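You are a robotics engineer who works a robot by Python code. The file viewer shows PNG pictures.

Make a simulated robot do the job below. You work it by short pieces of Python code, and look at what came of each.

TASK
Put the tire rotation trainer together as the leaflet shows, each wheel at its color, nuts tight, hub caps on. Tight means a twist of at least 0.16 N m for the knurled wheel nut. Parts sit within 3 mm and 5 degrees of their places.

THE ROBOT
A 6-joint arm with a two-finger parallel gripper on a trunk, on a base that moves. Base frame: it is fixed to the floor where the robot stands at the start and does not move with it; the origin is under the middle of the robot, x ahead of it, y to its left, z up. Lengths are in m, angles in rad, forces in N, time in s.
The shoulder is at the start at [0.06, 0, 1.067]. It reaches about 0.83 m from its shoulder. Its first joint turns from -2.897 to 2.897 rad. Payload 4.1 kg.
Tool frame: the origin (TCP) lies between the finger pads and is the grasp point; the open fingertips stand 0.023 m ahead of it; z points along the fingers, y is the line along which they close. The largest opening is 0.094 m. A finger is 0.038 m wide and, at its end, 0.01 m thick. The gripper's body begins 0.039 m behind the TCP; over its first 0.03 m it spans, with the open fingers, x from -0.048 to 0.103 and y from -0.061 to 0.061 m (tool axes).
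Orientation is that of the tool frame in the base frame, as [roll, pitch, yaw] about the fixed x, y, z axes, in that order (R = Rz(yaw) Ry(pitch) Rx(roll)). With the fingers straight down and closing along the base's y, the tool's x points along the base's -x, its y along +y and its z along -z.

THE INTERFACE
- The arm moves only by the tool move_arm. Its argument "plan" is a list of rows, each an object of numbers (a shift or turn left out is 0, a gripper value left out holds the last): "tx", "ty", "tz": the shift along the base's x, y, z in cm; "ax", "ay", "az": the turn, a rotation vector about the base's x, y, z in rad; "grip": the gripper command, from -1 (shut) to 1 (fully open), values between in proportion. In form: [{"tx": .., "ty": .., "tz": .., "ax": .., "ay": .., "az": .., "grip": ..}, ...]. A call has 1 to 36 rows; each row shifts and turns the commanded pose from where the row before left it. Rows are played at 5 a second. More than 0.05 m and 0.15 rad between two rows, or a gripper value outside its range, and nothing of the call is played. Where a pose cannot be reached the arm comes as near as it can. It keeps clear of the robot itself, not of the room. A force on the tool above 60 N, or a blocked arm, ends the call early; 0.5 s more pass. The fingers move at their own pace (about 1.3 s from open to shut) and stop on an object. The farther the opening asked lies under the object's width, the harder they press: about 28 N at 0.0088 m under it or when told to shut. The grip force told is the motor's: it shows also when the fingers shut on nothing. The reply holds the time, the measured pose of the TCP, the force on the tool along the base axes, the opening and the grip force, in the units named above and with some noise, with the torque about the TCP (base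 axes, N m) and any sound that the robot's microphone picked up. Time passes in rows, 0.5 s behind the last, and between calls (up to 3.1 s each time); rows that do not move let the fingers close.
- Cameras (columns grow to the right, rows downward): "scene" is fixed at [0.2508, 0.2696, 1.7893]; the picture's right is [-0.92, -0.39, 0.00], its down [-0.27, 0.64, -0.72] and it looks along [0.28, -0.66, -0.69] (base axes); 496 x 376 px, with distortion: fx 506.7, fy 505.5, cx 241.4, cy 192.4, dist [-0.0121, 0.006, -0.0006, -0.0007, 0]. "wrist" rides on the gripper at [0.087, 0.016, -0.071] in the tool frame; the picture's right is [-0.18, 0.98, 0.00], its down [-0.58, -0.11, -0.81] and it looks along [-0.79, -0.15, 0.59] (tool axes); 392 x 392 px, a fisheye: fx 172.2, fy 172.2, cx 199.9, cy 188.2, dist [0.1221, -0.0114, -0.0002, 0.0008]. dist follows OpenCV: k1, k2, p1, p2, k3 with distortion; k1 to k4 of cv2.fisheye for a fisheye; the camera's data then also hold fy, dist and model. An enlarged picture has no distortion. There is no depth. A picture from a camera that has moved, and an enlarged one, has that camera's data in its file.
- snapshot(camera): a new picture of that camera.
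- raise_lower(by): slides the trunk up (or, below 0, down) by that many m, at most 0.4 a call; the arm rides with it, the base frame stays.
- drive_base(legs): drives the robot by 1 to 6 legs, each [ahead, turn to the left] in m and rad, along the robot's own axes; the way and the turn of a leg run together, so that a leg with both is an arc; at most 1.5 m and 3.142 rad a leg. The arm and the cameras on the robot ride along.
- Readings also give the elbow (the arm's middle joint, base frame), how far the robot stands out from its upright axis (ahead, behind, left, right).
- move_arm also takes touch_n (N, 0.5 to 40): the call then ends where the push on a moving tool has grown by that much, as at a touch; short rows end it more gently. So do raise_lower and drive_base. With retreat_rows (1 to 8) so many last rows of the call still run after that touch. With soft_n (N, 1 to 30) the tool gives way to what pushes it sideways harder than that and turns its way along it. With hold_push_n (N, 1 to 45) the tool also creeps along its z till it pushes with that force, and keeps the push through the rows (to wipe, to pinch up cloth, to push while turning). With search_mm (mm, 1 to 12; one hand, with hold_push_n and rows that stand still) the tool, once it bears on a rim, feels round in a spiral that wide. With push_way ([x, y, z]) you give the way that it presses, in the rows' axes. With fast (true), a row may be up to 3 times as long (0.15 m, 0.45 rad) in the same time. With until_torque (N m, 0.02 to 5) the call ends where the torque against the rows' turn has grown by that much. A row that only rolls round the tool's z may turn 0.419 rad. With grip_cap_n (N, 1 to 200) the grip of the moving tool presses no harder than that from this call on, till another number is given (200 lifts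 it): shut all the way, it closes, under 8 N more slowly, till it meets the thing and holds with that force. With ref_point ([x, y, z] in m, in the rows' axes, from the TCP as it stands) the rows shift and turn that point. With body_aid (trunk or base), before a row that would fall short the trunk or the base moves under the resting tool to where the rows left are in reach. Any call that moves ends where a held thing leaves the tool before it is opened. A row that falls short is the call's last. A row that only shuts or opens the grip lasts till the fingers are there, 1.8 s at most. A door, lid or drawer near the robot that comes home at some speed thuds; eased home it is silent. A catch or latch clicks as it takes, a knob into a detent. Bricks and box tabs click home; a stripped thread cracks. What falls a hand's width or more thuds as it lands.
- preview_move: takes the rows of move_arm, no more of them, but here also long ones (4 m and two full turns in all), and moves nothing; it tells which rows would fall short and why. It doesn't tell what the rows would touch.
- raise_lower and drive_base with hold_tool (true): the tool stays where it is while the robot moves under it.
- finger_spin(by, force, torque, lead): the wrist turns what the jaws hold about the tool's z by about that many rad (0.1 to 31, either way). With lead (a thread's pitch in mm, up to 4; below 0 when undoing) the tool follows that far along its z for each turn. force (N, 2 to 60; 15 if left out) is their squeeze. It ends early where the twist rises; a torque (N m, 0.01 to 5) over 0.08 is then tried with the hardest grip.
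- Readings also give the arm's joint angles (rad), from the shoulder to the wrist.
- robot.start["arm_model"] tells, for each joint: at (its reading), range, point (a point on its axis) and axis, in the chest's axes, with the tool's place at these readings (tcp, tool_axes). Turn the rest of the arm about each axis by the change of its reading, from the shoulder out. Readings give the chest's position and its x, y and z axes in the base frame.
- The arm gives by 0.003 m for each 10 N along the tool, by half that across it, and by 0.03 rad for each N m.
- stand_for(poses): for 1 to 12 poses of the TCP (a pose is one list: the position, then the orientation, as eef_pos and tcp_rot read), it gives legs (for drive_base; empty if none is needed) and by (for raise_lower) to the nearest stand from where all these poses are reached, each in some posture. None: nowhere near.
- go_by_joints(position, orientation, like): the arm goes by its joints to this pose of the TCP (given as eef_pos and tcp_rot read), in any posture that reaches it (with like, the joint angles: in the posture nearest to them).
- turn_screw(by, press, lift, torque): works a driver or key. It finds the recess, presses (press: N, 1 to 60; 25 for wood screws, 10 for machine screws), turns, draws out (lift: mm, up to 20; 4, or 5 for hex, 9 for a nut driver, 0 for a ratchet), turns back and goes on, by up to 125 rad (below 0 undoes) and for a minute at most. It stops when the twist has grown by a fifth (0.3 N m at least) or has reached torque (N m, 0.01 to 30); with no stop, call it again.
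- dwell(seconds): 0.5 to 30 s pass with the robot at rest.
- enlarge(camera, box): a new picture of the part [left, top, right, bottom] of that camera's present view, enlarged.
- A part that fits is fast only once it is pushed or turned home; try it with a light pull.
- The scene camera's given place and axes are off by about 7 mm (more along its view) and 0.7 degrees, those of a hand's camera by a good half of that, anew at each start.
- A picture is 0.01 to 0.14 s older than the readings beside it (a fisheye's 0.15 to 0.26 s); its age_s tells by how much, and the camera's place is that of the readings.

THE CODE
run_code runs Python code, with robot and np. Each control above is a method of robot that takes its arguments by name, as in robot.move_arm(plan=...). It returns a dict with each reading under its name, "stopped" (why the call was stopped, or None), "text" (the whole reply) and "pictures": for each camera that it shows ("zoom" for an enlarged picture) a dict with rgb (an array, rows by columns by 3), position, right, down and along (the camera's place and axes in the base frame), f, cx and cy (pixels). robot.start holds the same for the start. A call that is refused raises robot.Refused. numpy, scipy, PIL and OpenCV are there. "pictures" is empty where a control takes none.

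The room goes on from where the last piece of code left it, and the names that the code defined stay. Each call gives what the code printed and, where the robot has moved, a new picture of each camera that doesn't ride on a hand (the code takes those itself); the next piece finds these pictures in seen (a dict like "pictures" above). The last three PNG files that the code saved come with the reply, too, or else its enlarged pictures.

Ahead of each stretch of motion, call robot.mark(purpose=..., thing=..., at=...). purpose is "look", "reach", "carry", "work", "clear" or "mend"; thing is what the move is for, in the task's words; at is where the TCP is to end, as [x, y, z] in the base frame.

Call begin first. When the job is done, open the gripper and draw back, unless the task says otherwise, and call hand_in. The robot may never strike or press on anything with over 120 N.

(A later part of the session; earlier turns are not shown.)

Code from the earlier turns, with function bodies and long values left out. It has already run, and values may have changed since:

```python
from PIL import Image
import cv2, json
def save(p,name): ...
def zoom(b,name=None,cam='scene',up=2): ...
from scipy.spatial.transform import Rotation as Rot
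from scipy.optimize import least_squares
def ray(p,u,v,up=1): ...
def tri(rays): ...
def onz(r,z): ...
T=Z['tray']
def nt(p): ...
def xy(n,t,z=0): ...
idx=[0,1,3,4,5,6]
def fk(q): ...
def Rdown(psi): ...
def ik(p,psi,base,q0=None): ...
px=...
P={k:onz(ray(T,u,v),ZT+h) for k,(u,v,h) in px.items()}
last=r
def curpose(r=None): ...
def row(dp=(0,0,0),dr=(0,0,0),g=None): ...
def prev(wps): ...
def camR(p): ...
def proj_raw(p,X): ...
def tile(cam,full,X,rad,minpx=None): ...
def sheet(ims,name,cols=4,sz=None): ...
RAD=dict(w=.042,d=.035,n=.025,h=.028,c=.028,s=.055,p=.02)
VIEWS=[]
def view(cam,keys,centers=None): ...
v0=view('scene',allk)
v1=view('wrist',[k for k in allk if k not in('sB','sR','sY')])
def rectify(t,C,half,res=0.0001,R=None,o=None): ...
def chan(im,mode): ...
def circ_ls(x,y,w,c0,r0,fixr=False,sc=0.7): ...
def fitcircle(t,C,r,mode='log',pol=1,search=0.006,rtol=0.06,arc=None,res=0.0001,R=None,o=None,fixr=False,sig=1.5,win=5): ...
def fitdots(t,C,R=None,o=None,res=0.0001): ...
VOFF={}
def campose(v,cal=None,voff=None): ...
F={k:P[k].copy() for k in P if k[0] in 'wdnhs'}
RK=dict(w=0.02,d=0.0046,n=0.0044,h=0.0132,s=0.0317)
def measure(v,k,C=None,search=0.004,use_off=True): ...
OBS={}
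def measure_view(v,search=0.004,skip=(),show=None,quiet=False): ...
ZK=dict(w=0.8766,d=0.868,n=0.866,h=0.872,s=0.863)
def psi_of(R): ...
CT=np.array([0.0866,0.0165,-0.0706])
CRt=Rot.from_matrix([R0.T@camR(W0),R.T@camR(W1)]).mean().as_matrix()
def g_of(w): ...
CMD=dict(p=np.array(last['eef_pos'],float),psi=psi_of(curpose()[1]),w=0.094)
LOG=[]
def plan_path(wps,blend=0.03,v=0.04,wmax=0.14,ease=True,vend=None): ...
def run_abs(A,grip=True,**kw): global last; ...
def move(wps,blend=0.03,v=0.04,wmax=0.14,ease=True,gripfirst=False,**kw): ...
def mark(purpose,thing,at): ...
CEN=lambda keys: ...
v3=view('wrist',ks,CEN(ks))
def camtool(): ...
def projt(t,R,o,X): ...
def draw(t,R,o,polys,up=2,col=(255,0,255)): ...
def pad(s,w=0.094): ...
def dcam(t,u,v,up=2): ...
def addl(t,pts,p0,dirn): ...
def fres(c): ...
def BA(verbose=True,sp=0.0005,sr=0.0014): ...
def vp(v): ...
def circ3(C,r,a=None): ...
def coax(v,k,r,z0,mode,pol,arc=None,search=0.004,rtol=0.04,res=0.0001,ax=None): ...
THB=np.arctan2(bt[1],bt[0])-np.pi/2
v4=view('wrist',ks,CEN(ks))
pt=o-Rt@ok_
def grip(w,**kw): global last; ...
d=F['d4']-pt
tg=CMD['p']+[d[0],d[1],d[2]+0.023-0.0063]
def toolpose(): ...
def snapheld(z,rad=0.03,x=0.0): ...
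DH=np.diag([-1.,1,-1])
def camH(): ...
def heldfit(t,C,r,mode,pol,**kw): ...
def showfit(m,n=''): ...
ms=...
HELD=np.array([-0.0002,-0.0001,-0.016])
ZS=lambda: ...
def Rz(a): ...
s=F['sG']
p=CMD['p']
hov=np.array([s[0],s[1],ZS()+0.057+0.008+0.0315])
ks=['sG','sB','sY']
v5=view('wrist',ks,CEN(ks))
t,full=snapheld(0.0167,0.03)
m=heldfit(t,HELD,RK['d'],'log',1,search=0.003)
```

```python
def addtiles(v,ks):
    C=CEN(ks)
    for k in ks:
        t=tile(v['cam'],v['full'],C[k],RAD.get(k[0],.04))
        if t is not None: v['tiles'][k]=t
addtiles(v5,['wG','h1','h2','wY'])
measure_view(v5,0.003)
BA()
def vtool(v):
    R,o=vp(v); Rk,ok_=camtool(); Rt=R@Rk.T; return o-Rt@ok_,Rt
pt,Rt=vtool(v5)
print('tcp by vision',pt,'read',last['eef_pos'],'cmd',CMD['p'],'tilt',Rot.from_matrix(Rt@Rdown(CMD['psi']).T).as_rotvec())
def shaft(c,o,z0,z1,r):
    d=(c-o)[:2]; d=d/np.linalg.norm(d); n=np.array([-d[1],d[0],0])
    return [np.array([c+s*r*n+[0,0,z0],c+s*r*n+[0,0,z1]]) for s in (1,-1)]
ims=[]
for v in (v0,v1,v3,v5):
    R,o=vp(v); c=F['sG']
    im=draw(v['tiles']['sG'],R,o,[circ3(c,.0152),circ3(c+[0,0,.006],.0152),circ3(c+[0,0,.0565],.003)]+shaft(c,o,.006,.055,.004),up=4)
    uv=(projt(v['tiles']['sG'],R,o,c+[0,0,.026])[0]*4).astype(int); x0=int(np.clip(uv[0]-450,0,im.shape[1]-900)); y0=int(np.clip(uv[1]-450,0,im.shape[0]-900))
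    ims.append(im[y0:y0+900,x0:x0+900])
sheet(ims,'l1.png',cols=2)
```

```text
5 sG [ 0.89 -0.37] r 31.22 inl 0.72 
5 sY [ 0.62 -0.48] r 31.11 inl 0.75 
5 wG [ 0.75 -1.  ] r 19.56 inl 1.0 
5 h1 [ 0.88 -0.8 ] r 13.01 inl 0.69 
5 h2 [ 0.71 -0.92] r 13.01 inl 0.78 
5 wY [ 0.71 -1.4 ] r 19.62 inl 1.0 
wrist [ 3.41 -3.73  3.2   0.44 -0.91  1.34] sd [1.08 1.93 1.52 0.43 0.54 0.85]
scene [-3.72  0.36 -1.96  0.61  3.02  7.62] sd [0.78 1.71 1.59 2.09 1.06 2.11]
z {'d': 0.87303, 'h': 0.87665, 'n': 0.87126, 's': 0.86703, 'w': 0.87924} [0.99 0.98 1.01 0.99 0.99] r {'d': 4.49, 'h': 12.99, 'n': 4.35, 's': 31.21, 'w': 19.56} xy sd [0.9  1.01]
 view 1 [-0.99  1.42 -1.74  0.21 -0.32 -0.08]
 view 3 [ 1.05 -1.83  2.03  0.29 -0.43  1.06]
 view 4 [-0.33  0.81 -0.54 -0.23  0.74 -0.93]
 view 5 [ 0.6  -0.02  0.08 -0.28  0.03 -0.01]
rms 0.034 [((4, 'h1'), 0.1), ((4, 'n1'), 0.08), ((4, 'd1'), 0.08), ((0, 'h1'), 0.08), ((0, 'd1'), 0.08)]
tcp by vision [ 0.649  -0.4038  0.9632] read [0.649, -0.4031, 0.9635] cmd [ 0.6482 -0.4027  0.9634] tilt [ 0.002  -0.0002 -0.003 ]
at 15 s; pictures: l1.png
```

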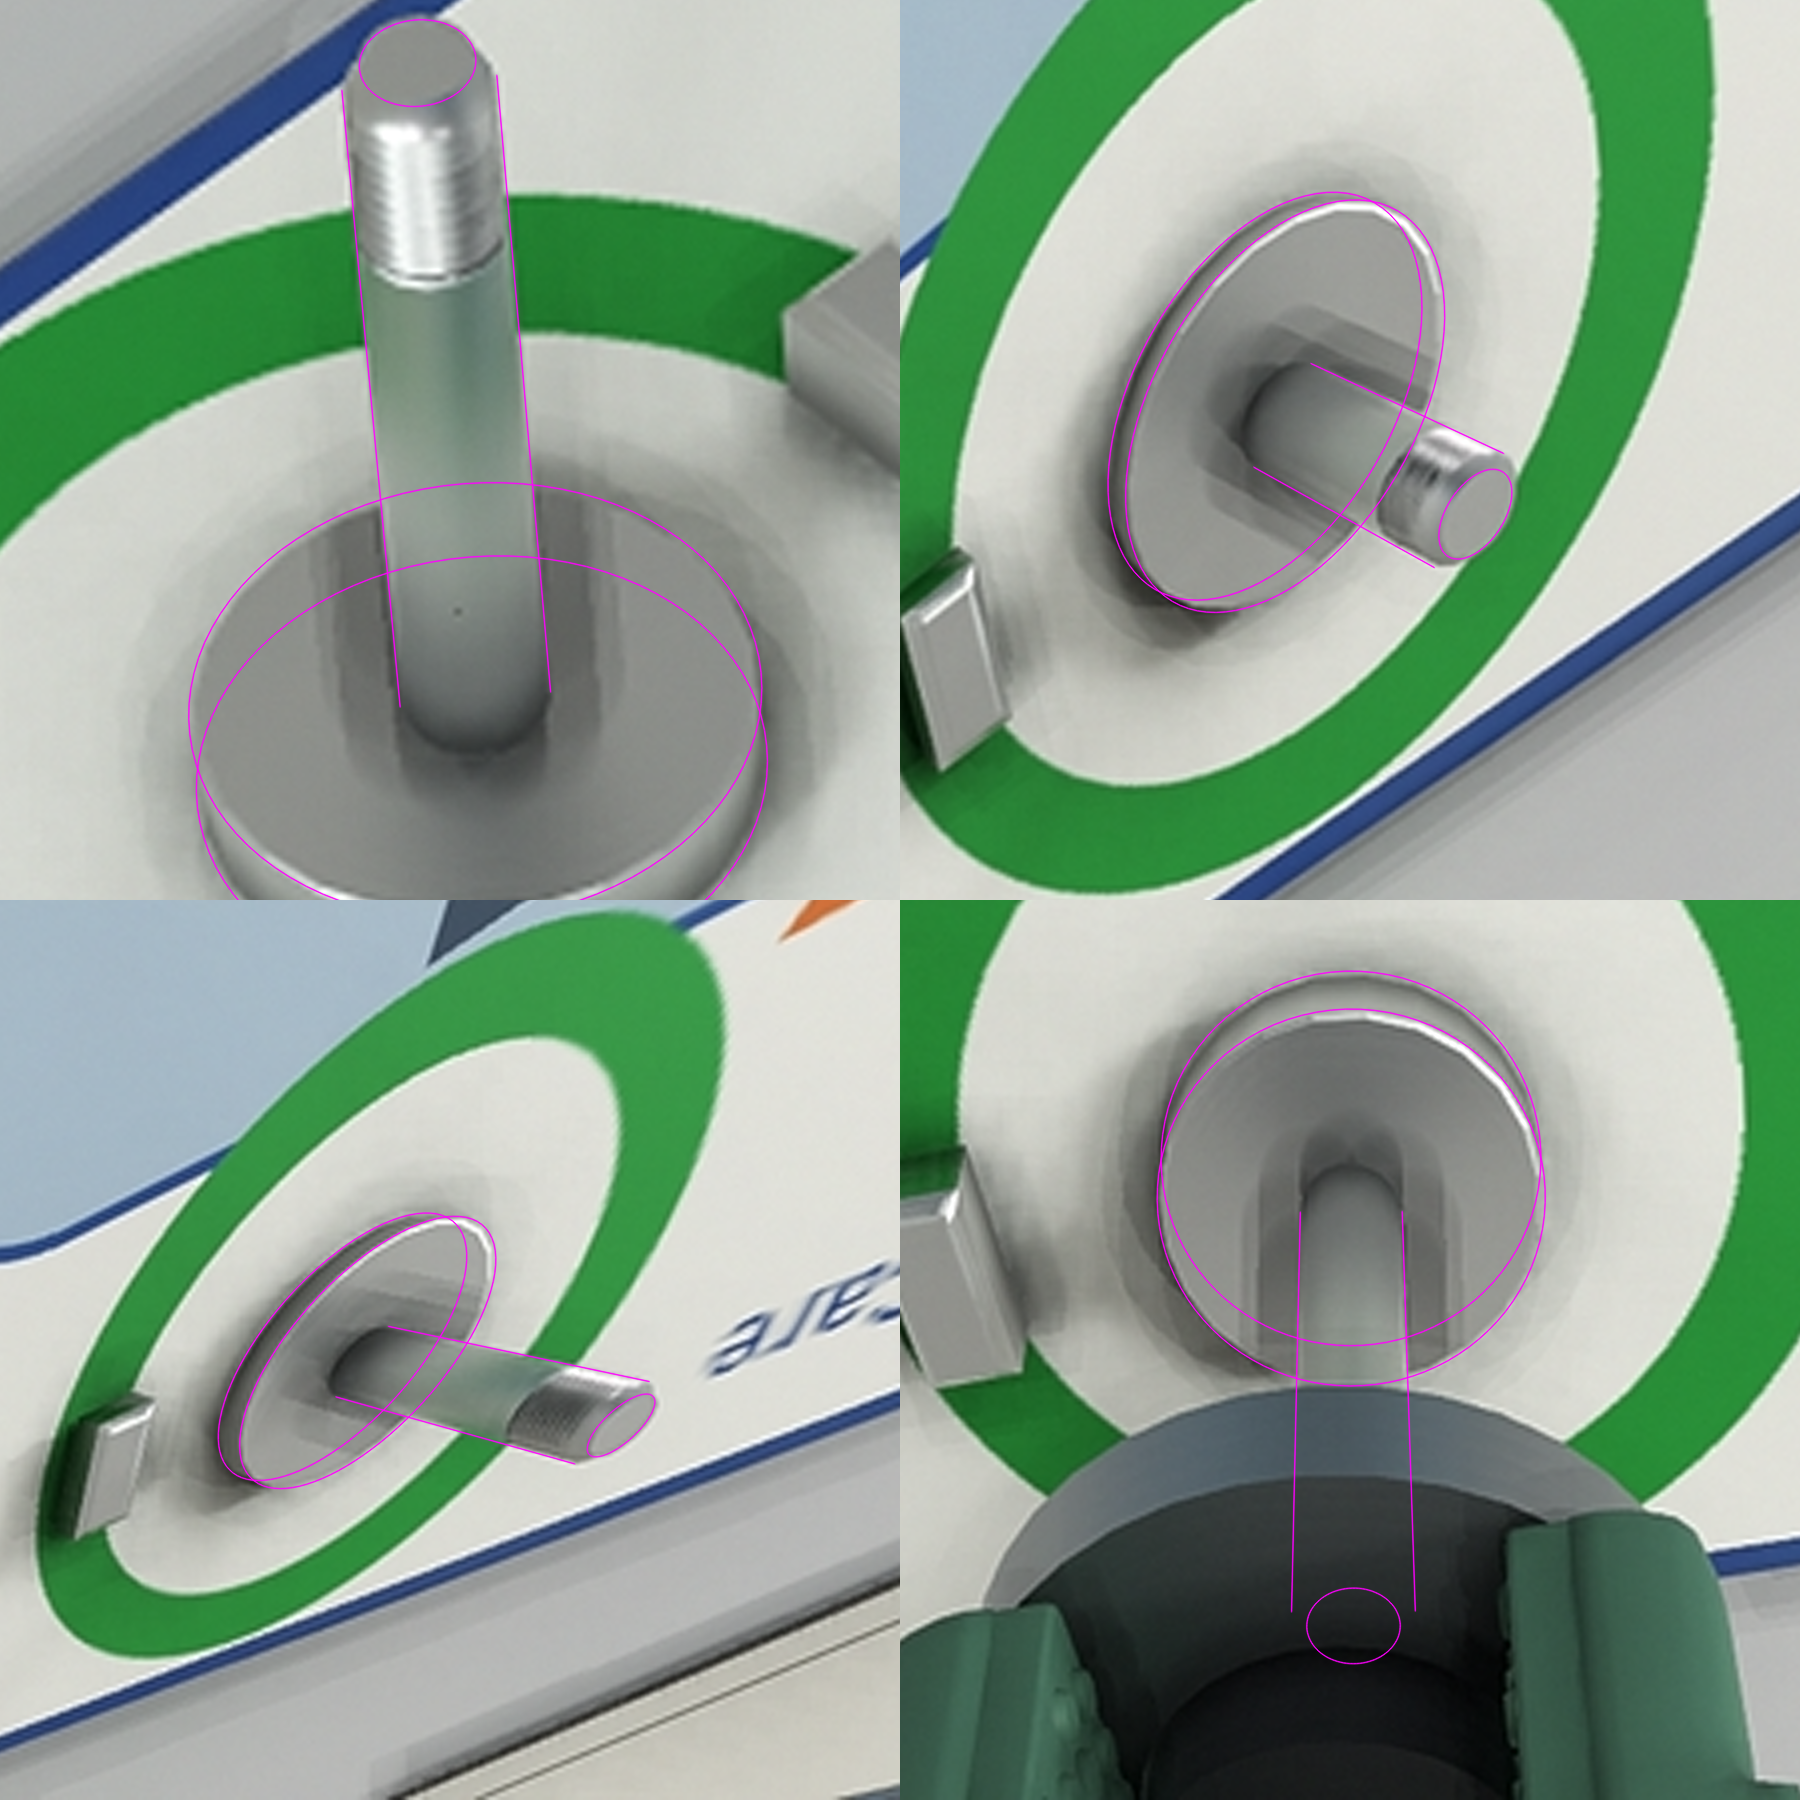

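```python
m=heldfit(t,HELD,RK['d'],'log',1,search=0.002); showfit(m); HELD=m['X'].copy()
def align(v,k,held):
    pt,Rt=vtool(v); w=pt+Rt@DH@held
    return F[k][:2]-w[:2],pt
dxy,pt=align(v5,'sG',HELD+[0,0,-0.01]); print(dxy*1e3)
p=CMD['p']; zs=ZS()+0.006+0.0155+0.016
move([(p+[*dxy,-0.005],None,None,0.002),([*(p[:2]+dxy),zs-0.0015],None,None)],v=0.02,touch_n=7)
print(zs)
t,full=snapheld(0.0167,0.035)
m=heldfit(t,HELD,RK['d'],'log',1,search=0.003); showfit(m)
sheet([t],'l1.png',sz=700)
S=zoom([165,205,230,265],'l2.png')
```

```text
X [ -0.07  -0.   -16.  ] r 4.52 by radius [ -0.62   0.1  -15.45] inl 0.8916666666666667
[-0.1278  0.9498]
t=17.0 rows=5 pos=[ 0.6479 -0.4029  0.9431] -cmd=[-0.2 -1.2 40.1] rot=[ 3. -3. -2.] F=[-1.0, 1.4, 0.8] T=[0.0, 0.02, 0.0] w=0.0229 gf=28.1 stop=stopped in row 3: the force on the tool changed by as much as was asked; the commanded pose now lies on the row's line, as far along as the tool got
    ["joints allow a turn about the tool's z of: [2.618, -3.316]", "stopped in row 3: the force on the tool changed by as much as was asked; the commanded pose now lies on the row's line, as far along as the tool got"]
0.9045315096779741
 X [ -0.11  -0.06 -16.  ] r 4.48 by radius [ -0.04  -0.07 -16.07] inl 0.7416666666666667
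at 17 s; pictures: scene, l1.png, l2.png
```

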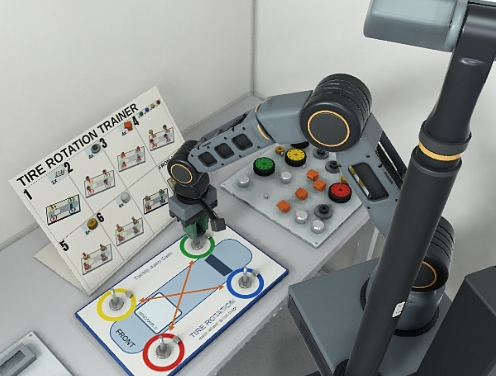

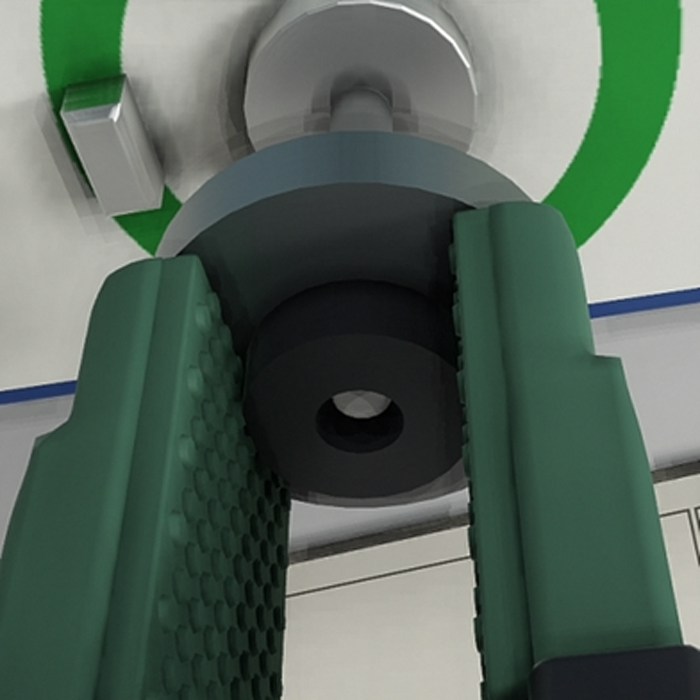

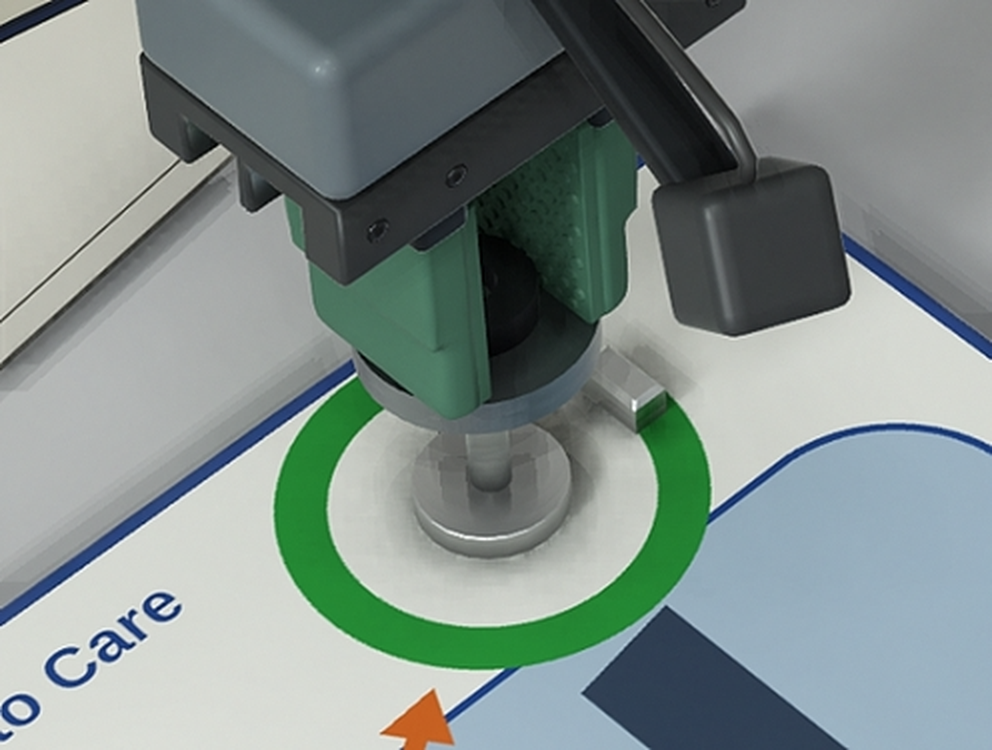

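```python
CMD['p'][:2]=(p[:2]+dxy)
def run_abs(A,grip=True,**kw):
    global last
    rows=[];p=CMD['p'].copy();ps=CMD['psi'];w=CMD['w'];pts=[p.copy()];pss=[ps]
    for a in A:
        g=None
        if grip and abs(a[4]-w)>1e-6: g=g_of(a[4])
        rows.append(row(a[:3]-p,(0,0,a[3]-ps),g)); p=a[:3].copy();ps=a[3];w=a[4];pts.append(p);pss.append(ps)
    assert len(rows)<=36,len(rows)
    r=robot.move_arm(plan=rows,**kw); last=r
    pm,Rm=curpose()
    if r['stopped']:
        import re
        mm=re.search(r'row (\d+)',r['stopped']); i=int(mm.group(1)) if mm else len(rows)
        a,b=pts[i-1],pts[i]; L2=(b-a)@(b-a)
        s=((pm-a)@(b-a)/L2) if L2>1e-10 else 0
        p=a+(b-a)*s if 'line' in r['stopped'] else pm.copy(); ps=pss[i-1]+(pss[i]-pss[i-1])*np.clip(s,0,1)
    CMD.update(p=p,psi=ps,w=w)
    LOG.append((dict(CMD),{k:r[k] for k in r if k not in('pictures',)}))
    tilt=Rot.from_matrix(Rm@Rdown(CMD['psi']).T).as_rotvec()
    print(f"t={r['time_s']} rows={len(rows)} pos={pm} -cmd={((pm-p)*1e3).round(1)} rot={(tilt*1e3).round(0)} F={r['ft_force']} T={r['wrist_torque']} w={r['grip_width']} gf={r['grasp_force']}")
    extra=[l for l in r['text'].split('\n') if not l.startswith('joints allow') and l.split(':')[0] not in ('time_s','eef_pos','tcp_rot','ft_force','wrist_torque','grip_width','grasp_force','joint angles','elbow','trunk travel left (down, up)','robot x, y, heading','stands out','chest position','chest axes')]
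    if extra: print('   ',extra)
    return r
def locate(v,ks=None,search=0.003,quiet=True):
    """pose of this view from known features only (no refit of the map)"""
    for it in range(2):
        measure_view(v,search if it==0 else 0.0015,quiet=True)
        ob=[(k,OBS[(v['id'],k)]) for k in v['tiles'] if (v['id'],k) in OBS]
        if not ob: print('no features'); return None
        def res(f):
            R,o=campose(v,voff=f); out=[f[:3]/0.0014,f[3:]/0.0006]
            for k,m in ob:
                V=F[k]-o; out+=[np.cross(R@m['d'],V)/0.0001,[(m['ang']*np.linalg.norm(V)-RK[k[0]])/0.00007]]
            return np.concatenate(out)
        s=least_squares(res,np.zeros(6),x_scale=1e-3,loss='soft_l1',f_scale=3); VOFF[v['id']]=s.x
        if np.abs(s.x[3:]).max()<0.0012: break
    pt,Rt=vtool(v)
    print('  vis',pt,'-cmd',((pt-CMD['p'])*1e3).round(2),'-read',((pt-v['read']['eef_pos'])*1e3).round(2),'tilt',(Rot.from_matrix(Rt@Rdown(CMD['psi']).T).as_rotvec()*1e3).round(1),[k for k,_ in ob],'cost',round(s.cost,1))
    return pt,Rt
def look(ks,**kw):
    v=view('wrist',ks,CEN(ks)); locate(v,**kw); return v
v=look(['sG','wG','h1','h2','wY','sY']); print(align(v,'sG',HELD)[0]*1e3)
r=move([([*CMD['p'][:2],zs-0.0015],None,None)],v=0.02,touch_n=8,soft_n=1.5)
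v=look(['sG','wG','h1','h2','wY','sY']); print(align(v,'sG',HELD)[0]*1e3)
S=zoom([165,205,230,265],'l2.png')
```

```text
vis [ 0.649  -0.403   0.9435] -cmd [ 0.87 -1.33  0.41] -read [ 1.07 -0.14  0.41] tilt [ 2.4  0.4 -2.7] ['sG', 'wG', 'h1', 'wY', 'sY'] cost 6.6
[-0.1318  0.2516]
t=17.9 rows=4 pos=[ 0.6477 -0.403   0.9427] -cmd=[-0.4 -1.3  0. ] rot=[ 1. -2. -2.] F=[-1.3, 1.2, -0.8] T=[0.09, 0.02, 0.02] w=0.0229 gf=28.5
    ["stopped in row 2: the force on the tool changed by as much as was asked; the commanded pose now lies on the row's line, as far along as the tool got"]
  vis [ 0.6491 -0.4029  0.9434] -cmd [ 1.01 -1.21  0.68] -read [1.41 0.08 0.68] tilt [ 2.8  0.  -3.1] ['sG', 'wG', 'h1', 'wY'] cost 3.2
[-0.2791  0.1232]
at 18 s; pictures: scene, l2.png
```

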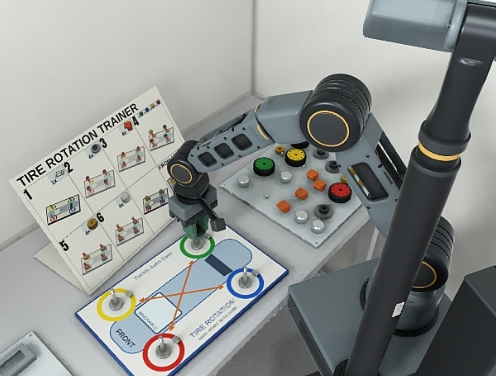

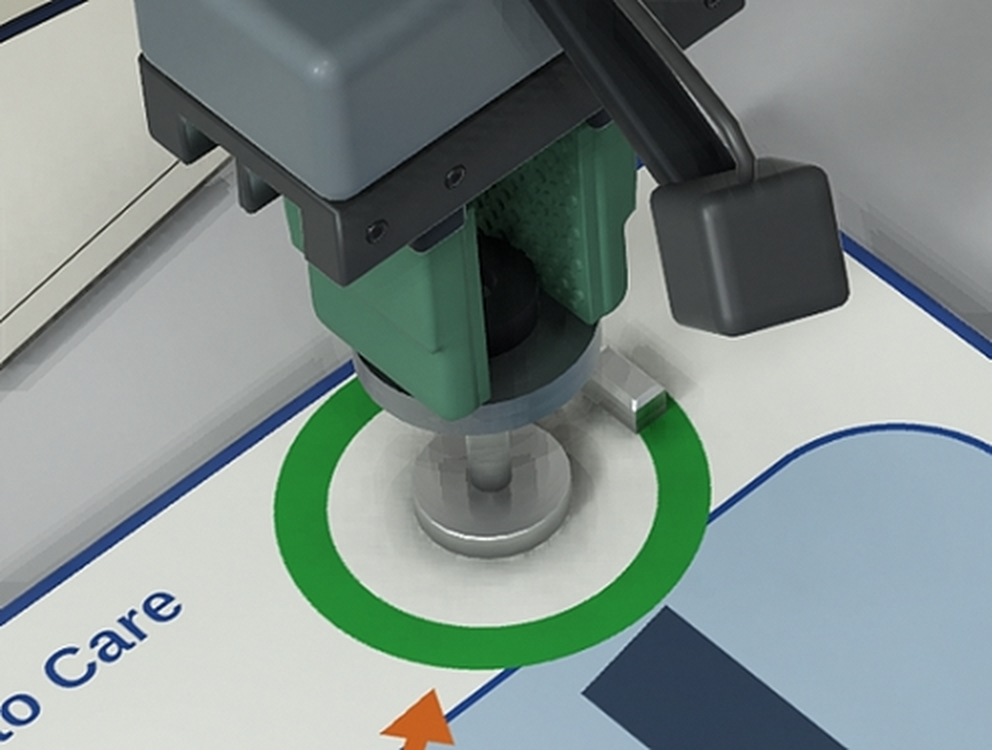

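```python
t,full=snapheld(0.0167,0.012)
m=heldfit(t,HELD,RK['d'],'log',1,search=0.002); showfit(m)
pt,Rt=vtool(v); ztip=ZS()+0.0565-pt[2]; print('tip z in hand',ztip, 'stud in hand',DH@Rt.T@(F['sG']+[0,0,.0565]-pt))
m2=heldfit(t,[0,0,ztip],0.003,'log',-1,search=0.002,arc=(0,1.3),rtol=0.1); showfit(m2)
sheet([np.clip(t['rgb']*2.0,0,255).astype(np.uint8),m['vis'],m2['vis']],'l1.png',cols=3,sz=600)
tt=tile('scene',seen['scene'],F['sB']+[0,0,.045],0.012)
R,o=vp(v0); c=F['sB']
sheet([draw(tt,R,o,[circ3(c+[0,0,z],.004)[:0+90] for z in (0.04,0.045,0.05)],up=3),cv2.resize(tt['rgb'],None,fx=3,fy=3,interpolation=cv2.INTER_CUBIC)],'l2.png',cols=1)
```

```text
X [  0.06  -0.   -16.  ] r 4.51 by radius [ -0.29   0.07 -15.65] inl 0.7666666666666667
tip z in hand -0.019846935906950858 stud in hand [-0.0004 -0.     -0.0198]
 X [  0.16  -0.02 -19.85] r 2.98 by radius [  0.62  -0.11 -20.33] inl 1.0
at 18 s; pictures: l1.png
```

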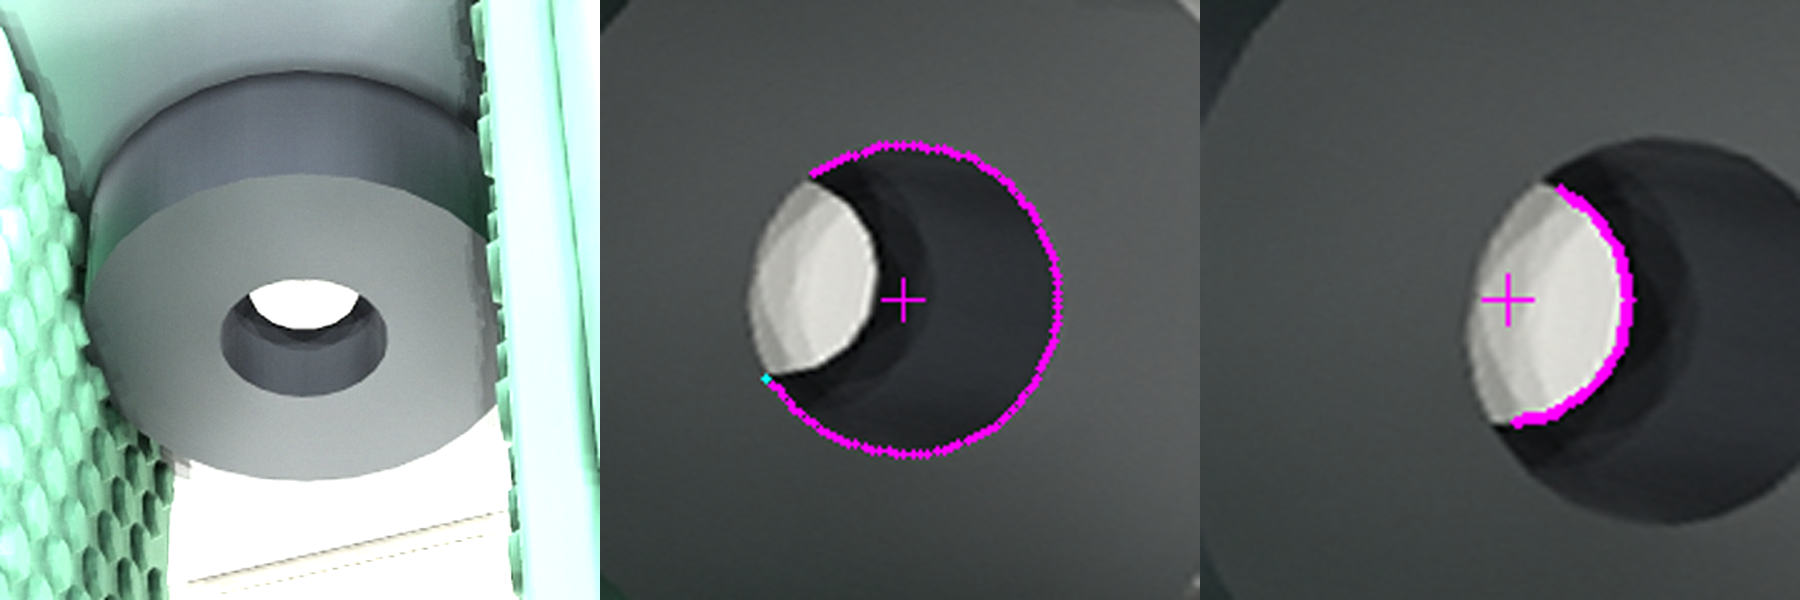

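```python
d=Rz(CMD['psi'])@np.array([-0.0008,0.0002,0])
p=CMD['p'].copy()
A=np.array([[*(p+d+[0,0,0.0005]),CMD['psi'],CMD['w']],[*(p+d+[0,0,-0.002]),CMD['psi'],CMD['w']],[*(p+d+[0,0,-0.008]),CMD['psi'],CMD['w']],[*(p+d+[0,0,-0.024]),CMD['psi'],CMD['w']],[*(p+d)[:2],zs-0.002,CMD['psi'],CMD['w']]])
r=run_abs(A,touch_n=8)
v=look(['sG','wG','h1','h2','wY','sY']); print(align(v,'sG',HELD)[0]*1e3)
t,full=snapheld(0.0167,0.03); sheet([t],'l1.png',sz=700)
m=heldfit(t,HELD,RK['d'],'log',1,search=0.002); showfit(m)
```

```text
t=20.6 rows=5 pos=[ 0.6489 -0.4028  0.9052] -cmd=[ 1.5 -1.6  0. ] rot=[ 1. -2. -2.] F=[-1.3, 0.2, 0.9] T=[-0.03, 0.04, 0.05] w=0.0229 gf=27.7
    ["stopped in row 5: the force on the tool changed by as much as was asked; the commanded pose now lies on the row's line, as far along as the tool got"]
8 wY none
8 wY none
  vis [ 0.6489 -0.4025  0.9055] -cmd [ 1.45 -1.28  0.29] -read [-0.02  0.28  0.29] tilt [ 2.  -1.1 -2.4] ['sG', 'wG', 'h1'] cost 3.1
[-0.0627 -0.2652]
 X [ -2.01   0.28 -16.  ] r 4.11 by radius [  5.67  -1.24 -23.78] inl 0.475
at 21 s; pictures: scene, l1.png
```

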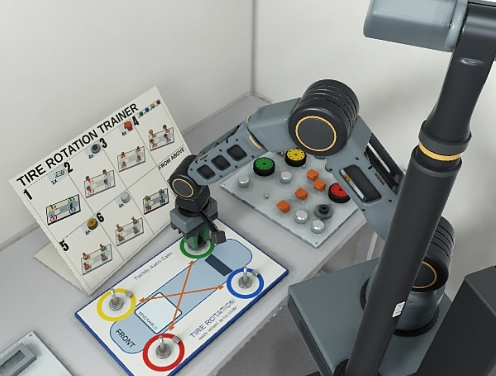

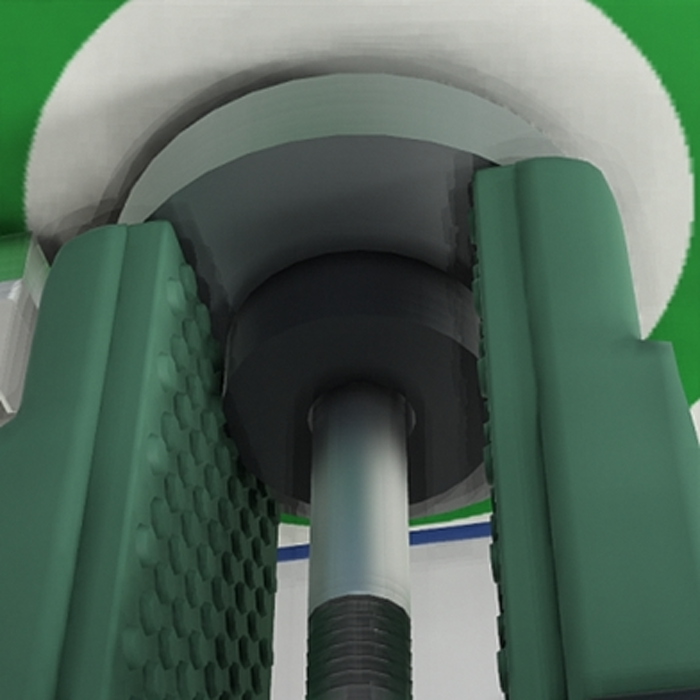

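```python
OFF=np.array([0.001,-0.0011,-0.0002])
ONTRAY={k for k in P if k[0] in 'wdnhcp'}-{'d4'}
# calipers and pins in the calibrated frame
R,o=vp(v0)
def scene_pt(t,u,v,z,up=1):
    R,o=vp(v0); d=R@dcam(t,u,v,up); return o+d*(z-o[2])/d[2]
ZTR=ZK['d']-0.0157
G={}
for k in ['c1','c2','c3','c4','p1','p2']:
    u,v_,h=px[k]; G[k]=scene_pt(T,u,v_,ZTR+h)
G['p3']=F['d4'].copy(); ONTRAY.add('p3'); print(G)
RO=dict(w=0.030,d=0.0235,n=0.0128,h=0.0156,c=0.019,p=0.0035)
def pos(k): return G[k] if k in G else F[k]
def clearance(c,psi,w,skip,thick=0.011):
    out=[]
    for k in ONTRAY:
        if k==skip: continue
        q=(Rz(psi).T@(pos(k)-np.r_[c[:2],0]))[:2]
        dx=max(abs(q[0])-0.019,0); dy=max(abs(abs(q[1])-(w/2+thick/2))-thick/2,0)
        out.append((round((np.hypot(dx,dy)-RO[k[0]])*1e3,1),k))
    return sorted(out)[:2]
for k in ['d1','d2','d3']: print(k,clearance(F[k],THB,0.042,k))
def rows_go(wps,pre=None,post=None,**kw):
    """pre: opening to take first (standing); post: opening to take at the end"""
    w0=CMD['w']; A=[]
    if pre is not None: A.append(np.r_[CMD['p'],CMD['psi'],pre]); CMD['w']=pre
    B=plan_path(wps,**kw); 
    tg=[w[2] for w in wps if w[2] is not None]
    if tg:
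        ch=np.where(np.abs(np.diff(np.r_[CMD['w'],B[:,4]]))>1e-6)[0]
        if len(ch): B[ch[0]:,4]=tg[-1]
    CMD['w']=w0; A+=list(B)
    if post is not None: a=A[-1].copy(); a[4]=post; A.append(a)
    return np.array(A)
def near(n=6,ex=()):
    p=CMD['p']; fw=Rz(CMD['psi'])
    c=[]
    for k in F:
        if k in ex or (k[0]!='s' and k not in ONTRAY): continue
        q=fw.T@(F[k]-p)-np.array([-0.086,0.016,0.069]); Rk,ok=camH(); d=Rk.T@q; ang=np.arccos(d[2]/np.linalg.norm(d))
        if ang>1.0 or np.linalg.norm(q)>0.36: continue
        # hidden by fingers or body?
        hid=False
        for s in np.linspace(0.05,1,60):
            x=ok+q*s; mg=(0.004 if k[0] in 'dn' else 0.008)
            if abs(x[0])<0.019+mg and CMD['w']/2-mg<abs(x[1])<max(CMD['w'],0.025)/2+0.014+mg and -0.023-mg<x[2]<0.04: hid=True
            if abs(x[0])<0.03 and abs(x[1])<0.065 and 0.035<x[2]: hid=True
        if not hid or k[0]=='s': c.append((np.linalg.norm(q),k))
    return [k for _,k in sorted(c)[:n]]
k='d3'; p=CMD['p'].copy(); g=np.r_[F[k][:2],ZK['d']+0.017]-OFF
mark('clear','brake disc',p+[0,0,0.06])
A=rows_go([(p+[0,0,0.052],None,None,0),(p+[0,0,0.075],None,None,0.02),([*g[:2],0.965],THB,None,0.04),(g,None,None)],pre=0.042,post=0.0)
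print(A)
```

```text
{'c1': array([ 0.4728, -0.744 ,  0.8773]), 'c2': array([ 0.4442, -0.7113,  0.8773]), 'c3': array([ 0.4773, -0.6615,  0.8773]), 'c4': array([ 0.5047, -0.6009,  0.8773]), 'p1': array([ 0.5793, -0.798 ,  0.8693]), 'p2': array([ 0.5063, -0.7714,  0.8693]), 'p3': array([ 0.5593, -0.6231,  0.873 ])}
d1 [(np.float64(13.1), 'wY'), (np.float64(18.7), 'd2')]
d2 [(np.float64(18.7), 'd1'), (np.float64(19.1), 'n2')]
d3 [(np.float64(8.6), 'h4'), (np.float64(11.9), 'h3')]
[[ 0.6474 -0.4012  0.9052 -0.3661  0.042 ]
 [ 0.6474 -0.4012  0.9204 -0.3661  0.042 ]
 [ 0.6474 -0.4012  0.9507 -0.3661  0.042 ]
 [ 0.6371 -0.411   0.9793 -0.3661  0.042 ]
 [ 0.6097 -0.4371  0.9778 -0.3661  0.042 ]
 [ 0.5822 -0.4631  0.9761 -0.3661  0.042 ]
 [ 0.5548 -0.4892  0.9743 -0.3661  0.042 ]
 [ 0.5274 -0.5152  0.9726 -0.3661  0.042 ]
 [ 0.4999 -0.5413  0.9709 -0.3661  0.042 ]
 [ 0.4725 -0.5673  0.9691 -0.3661  0.042 ]
 [ 0.445  -0.5934  0.9674 -0.3661  0.042 ]
 [ 0.4184 -0.6187  0.9601 -0.3661  0.042 ]
 [ 0.4071 -0.6294  0.9277 -0.3661  0.042 ]
 [ 0.4071 -0.6295  0.9027 -0.3661  0.042 ]
 [ 0.4071 -0.6295  0.8902 -0.3661  0.042 ]
 [ 0.4071 -0.6295  0.8902 -0.3661  0.    ]]
at 21 s; pictures: none, as the robot has not moved
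```

```python
DATA=[]
def note_off(tag,v):
    pt,Rt=vtool(v); DATA.append(dict(tag=tag,cmd=CMD['p'].copy(),psi=CMD['psi'],off=pt-CMD['p'],tilt=Rot.from_matrix(Rt@Rdown(CMD['psi']).T).as_rotvec(),q=last['joint angles'],vid=v['id']))
def release(w,thing):
    mark('clear',thing,CMD['p']); return grip(w)
def goto_pick(k,zg,psi,thing,rise=0.052,ztravel=0.965,w=None,xoff=0.0,close=0.0,**kw):
    p=CMD['p'].copy(); tgt=np.r_[pos(k)[:2],zg]+Rz(psi)@[xoff,0,0]; g=tgt-OFF
    mark('reach',thing,tgt)
    ztop=max(p[2]+rise+0.022,ztravel)
    A=rows_go([(p+[0,0,rise],None,None,0),([*p[:2],ztop],None,None,0.02),([*g[:2],ztravel],psi,w,0.04),(g,None,None)],post=close)
    return run_abs(A,**kw)
release(0.042,'brake disc')
goto_pick('d3',ZK['d']+0.017,THB,'brake disc')
ONTRAY.discard('d3')
ks=near(); v=look(ks); note_off('pick d3',v)
t,full=snapheld(0.0167,0.03); sheet([t],'l1.png',sz=600)
pt,Rt=vtool(v); zh=ZK['d']-pt[2]
m=heldfit(t,[0,0,zh],RK['d'],'log',1,search=0.003); showfit(m); HELD=m['X'].copy()
print('expected',DH@Rt.T@(F['d3']-pt))
S=zoom([165,205,230,265],'l2.png')
```

```text
t=21.4 grip pos=[0.649, -0.4027, 0.9051] F=[-0.6, -0.2, 0.2] T=[-0.03, 0.0, -0.01] w=0.0417 gf=0.1 stop=None []
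t=25.5 rows=15 pos=[ 0.4078 -0.6304  0.8916] -cmd=[ 0.7 -0.9  1.4] rot=[ 1. -2. -2.] F=[-0.3, -0.2, -1.0] T=[0.03, -0.03, 0.03] w=0.022 gf=27.8
  vis [ 0.4078 -0.631   0.8916] -cmd [ 0.73 -1.56  1.35] -read [-0.01 -0.62 -0.02] tilt [ 1.1  0.9 -2.9] ['h4', 'h3', 'wR', 'n3', 'n4', 'n2'] cost 3.5
 X [  0.1   -0.11 -18.55] r 4.53 by radius [ -0.79   0.06 -17.65] inl 1.0
expected [ 0.0001  0.0005 -0.0186]
at 26 s; pictures: scene, l1.png, l2.png
```

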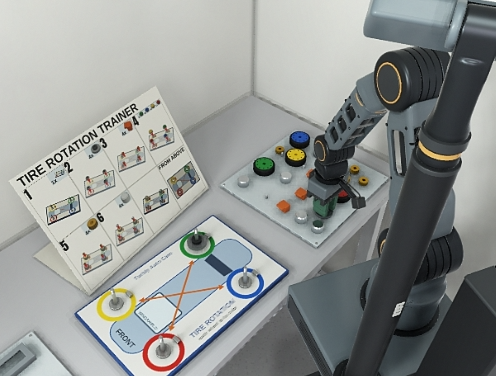

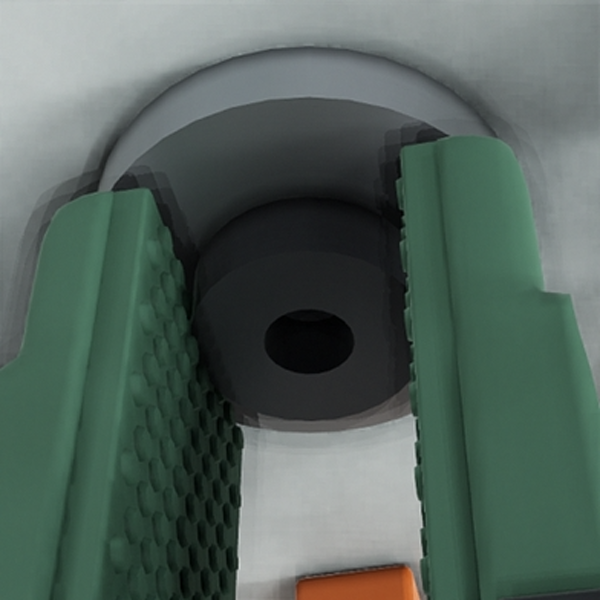

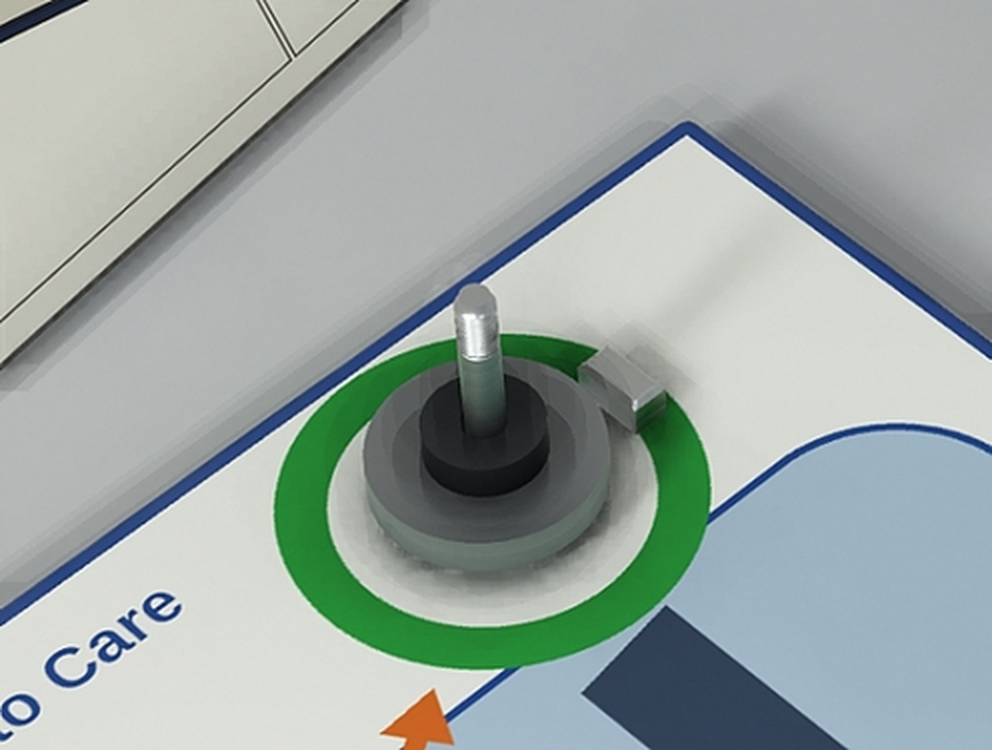

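```python
def sview(ks,dz=0.02,rad=0.04):
    full=robot.snapshot(camera='scene')['pictures']['scene']
    return dict(cam='scene',full=full,id=0,tiles={k:tile('scene',full,pos(k)+[0,0,dz],rad) for k in ks})
sv=sview(['sG']); z=coax(sv,'sG',0.012,ZS()+0.022,'log',1,arc=(0,1.6),search=0.002); print('hub top over board',z[0]-ZS(),z)
SOFF={k:OFF.copy() for k in ('sG','sB','sR','sY')}
def carry_to(k,held,below,thing,psi=THB,gap=0.006,lift=0.028,tgt=None,top=None,zfinal=None,ztravel=None):
    """below: depth of the part's underside under the TCP"""
    p=CMD['p'].copy(); s=F[k] if tgt is None else tgt
    top=ZS()+0.0565 if top is None else top
    c=np.r_[s[:2],top+gap+below]-Rz(psi)@[held[0],held[1],0]
    zt=max(c[2]+0.018,ZS()+0.0565+0.02+below) if ztravel is None else ztravel
    mark('carry',thing,np.r_[c[:2],c[2] if zfinal is None else zfinal]); c=c-SOFF[k]
    A=rows_go([(p+[0,0,lift],None,None,0),([*p[:2],zt],None,None,0.04),([*c[:2],zt],psi,None,0.018),(c,None,None)])
    return run_abs(A)
below=-HELD[2]+0.0157
carry_to('sB',HELD,below,'brake disc',zfinal=ZS()+0.0063+below)
v=look(near()); note_off('hover sB',v)
t,full=snapheld(0.0167,0.03)
m=heldfit(t,HELD,RK['d'],'log',1,search=0.002); showfit(m); HELD=m['X'].copy()
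print(align(v,'sB',HELD)[0]*1e3)
sheet([t,v['tiles']['sB']],'l1.png',sz=600)
```

```text
hub top over board 0.021968490322025858 (np.float64(0.889), np.float64(12.03), array([0.37, 0.22]), 0.69)
t=28.4 rows=12 pos=[ 0.5033 -0.3488  0.9642] -cmd=[ 1.2 -3.6  0.2] rot=[ 1. -2. -2.] F=[-0.2, 0.2, -1.9] T=[0.03, -0.02, 0.0] w=0.022 gf=27.7
  vis [ 0.504  -0.348   0.9651] -cmd [ 1.84 -2.82  1.11] -read [0.66 0.76 0.89] tilt [ 2.1  0.1 -2.5] ['sB', 'h4', 'h3'] cost 2.8
 X [  0.23  -0.12 -18.55] r 4.55 by radius [ -0.89   0.1  -17.42] inl 0.7583333333333333
[-0.9533  1.7363]
at 28 s; pictures: scene, l1.png
```

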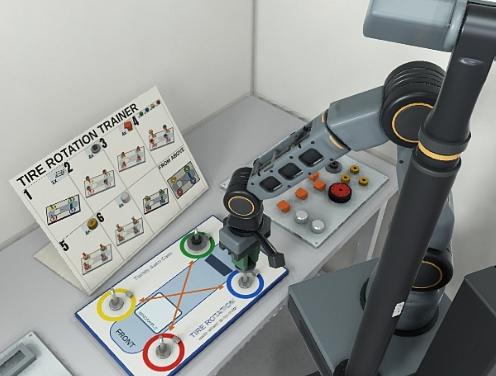

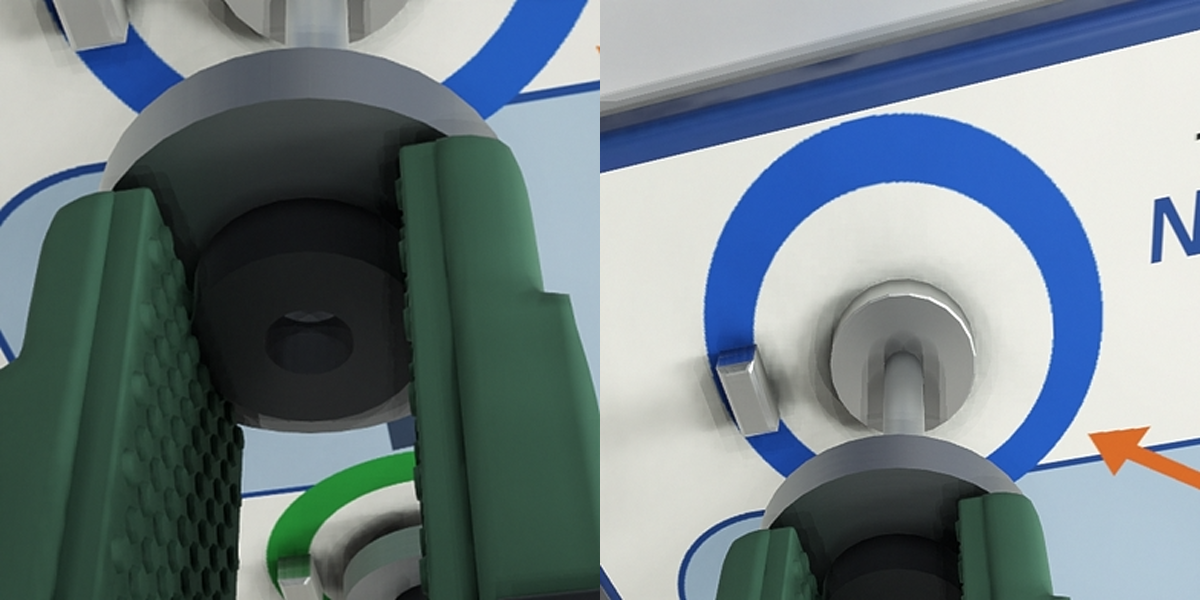

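```python
for c,r in LOG:
    q=np.array(r['joint angles'])[idx]; a,Rr=fk(q); Rc=np.array(r['chest axes']).T; pf=np.array(r['chest position'])+Rc@a
    print(r['time_s'],c['p'],((np.array(r['eef_pos'])-c['p'])*1e3).round(1),'fk-eef',((pf-r['eef_pos'])*1e3).round(1),r['chest position'],round(np.arctan2(Rc[1,0],Rc[0,0]),4),r['chest axes'][2],r['trunk travel left (down, up)'],q)
```

```text
8.4 [ 0.553 -0.585  1.05 ] [0.4 0.  1.4] fk-eef [ 0.7 -0.7  0.1] [0.1432, -0.3619, 1.0667] -0.8046 [0.0001, 0.0001, 1.0] [-0.497, 0.093] [-0.351  0.211  1.88  -0.002  1.051  0.127]
10.0 [ 0.5594 -0.6234  0.92  ] [ 0.7 -0.8  0. ] fk-eef [ 1.6 -0.6 -0.8] [0.1433, -0.3619, 1.0667] -0.8045 [0.0001, 0.0001, 1.0] [-0.497, 0.093] [-0.279  0.508  1.899 -0.007  0.735 -0.136]
11.6 [ 0.5582 -0.6224  0.8901] [ 0.3  0.8 -1.1] fk-eef [ 1.8 -0.8  0.7] [0.1433, -0.3621, 1.0667] -0.8046 [0.0, 0.0, 1.0] [-0.497, 0.093] [-0.283  0.567  1.915 -0.009  0.658 -0.131]
12.6 [ 0.5582 -0.6224  0.8901] [ 0.4  0.9 -1.1] fk-eef [ 1.9 -0.3  0.7] [0.1433, -0.362, 1.0667] -0.8046 [0.0001, 0.0, 1.0] [-0.497, 0.093] [-0.284  0.567  1.915 -0.009  0.658 -0.138]
15.4 [ 0.6482 -0.4027  0.9634] [ 0.8 -0.4  0.1] fk-eef [ 0.2 -1.2 -0.3] [0.1433, -0.362, 1.0667] -0.8046 [0.0001, 0.0001, 1.0] [-0.497, 0.093] [-0.806  0.494  1.759  0.003  0.888  0.368]
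17.0 [ 0.6481 -0.4017  0.9431] [-0.2 -1.2  0. ] fk-eef [ 1.3 -0.4 -0.2] [0.1433, -0.362, 1.0666] -0.8044 [0.0, 0.0002, 1.0] [-0.497, 0.093] [-0.808  0.531  1.77   0.003  0.841  0.368]
17.9 [ 0.6481 -0.4017  0.9427] [-0.4 -1.3  0. ] fk-eef [ 1.4 -0.3  0.1] [0.1431, -0.362, 1.0664] -0.8044 [-0.0002, 0.0001, 1.0] [-0.497, 0.093] [-0.808  0.531  1.77   0.003  0.841  0.37 ]
20.6 [ 0.6474 -0.4012  0.9052] [ 1.5 -1.6  0. ] fk-eef [ 0.4  0.3 -0.4] [0.1433, -0.362, 1.0666] -0.8046 [0.0, 0.0001, 1.0] [-0.497, 0.093] [-0.81   0.606  1.782  0.003  0.754  0.37 ]
21.4 [ 0.6474 -0.4012  0.9052] [ 1.6 -1.5 -0.1] fk-eef [ 0.3  0.3 -0.2] [0.1433, -0.362, 1.0667] -0.8044 [0.0001, 0.0001, 1.0] [-0.497, 0.093] [-0.81   0.606  1.782  0.003  0.754  0.37 ]
25.5 [ 0.4071 -0.6295  0.8902] [ 0.7 -0.9  1.4] fk-eef [ 1.3 -1.1 -0.3] [0.1433, -0.362, 1.0667] -0.8043 [0.0001, 0.0, 1.0] [-0.497, 0.093] [-0.014  0.321  2.347  0.003  0.475 -0.428]
28.4 [ 0.5021 -0.3452  0.964 ] [ 1.2 -3.6  0.2] fk-eef [ 0.4 -0.6 -0.4] [0.1431, -0.362, 1.0667] -0.8043 [-0.0001, 0.0001, 1.0] [-0.497, 0.093] [-0.977  0.129  2.299  0.003  0.714  0.538]
at 28 s; pictures: none, as the robot has not moved
```

```python
v=look(near()); print(v['full']['age_s'],v['full']['position'],VIEWS[-2]['full']['position']); print(align(v,'sB',HELD)[0]*1e3)
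```

```text
vis [ 0.504  -0.348   0.9651] -cmd [ 1.84 -2.82  1.1 ] -read [0.66 0.76 0.88] tilt [ 2.   0.1 -2.5] ['sB', 'h4', 'h3'] cost 2.8
0.157 [ 0.4286 -0.3023  1.0355] [ 0.4286 -0.3023  1.0355]
[-0.9561  1.7384]
at 28 s; pictures: 213_zoom.png, 214_zoom.png, 215_zoom.png
```

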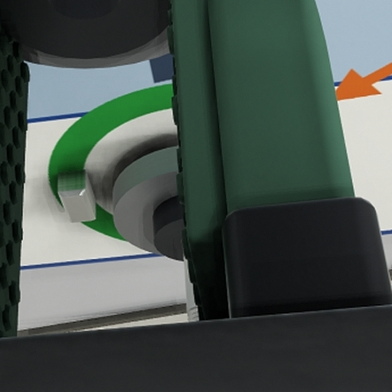

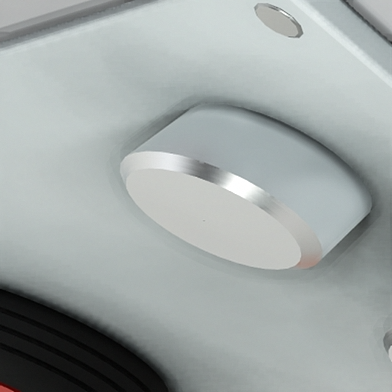

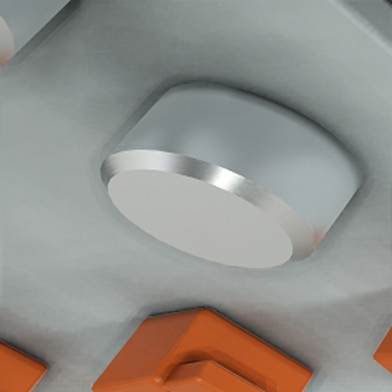

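```python
def insert(dxy,zend,touch=8,first=0.003,**kw):
    p=CMD['p'].copy(); q=p+[dxy[0],dxy[1],-first]; pts=[q]
    n=int(np.ceil((q[2]-zend)/0.03))
    pts+=[np.r_[q[:2],z] for z in np.linspace(q[2],zend,n+1)[1:]]
    return run_abs(np.array([[*x,CMD['psi'],CMD['w']] for x in pts]),touch_n=touch,**kw)
dxy,pt=align(v,'sB',HELD); SOFF['sB']=pt-CMD['p']
zseat=ZS()+0.022-HELD[2]
insert(dxy,zseat-(pt[2]-CMD['p'][2])-0.003)
v=look(near()); note_off('seat sB',v); print(align(v,'sB',HELD)[0]*1e3,'above seat',(vtool(v)[0][2]-zseat)*1e3)
t,full=snapheld(0.0167,0.03); sheet([t],'l1.png',sz=600)
```

```text
t=31.5 rows=3 pos=[ 0.5027 -0.3446  0.9076] -cmd=[ 1.5 -1.1  0. ] rot=[ 3.  0. -2.] F=[0.2, -1.0, 1.4] T=[-0.01, 0.0, 0.02] w=0.0216 gf=27.9
    ["stopped in row 3: the force on the tool changed by as much as was asked; the commanded pose now lies on the row's line, as far along as the tool got"]
  vis [ 0.5025 -0.3455  0.9075] -cmd [ 1.38 -2.03 -0.12] -read [-0.16 -0.91 -0.12] tilt [ 1.9  0.1 -2.1] ['sB', 'h4', 'h3', 'sY'] cost 1.4
[ 0.4606 -0.7922] above seat -0.10586157249514727
at 32 s; pictures: scene, l1.png
```

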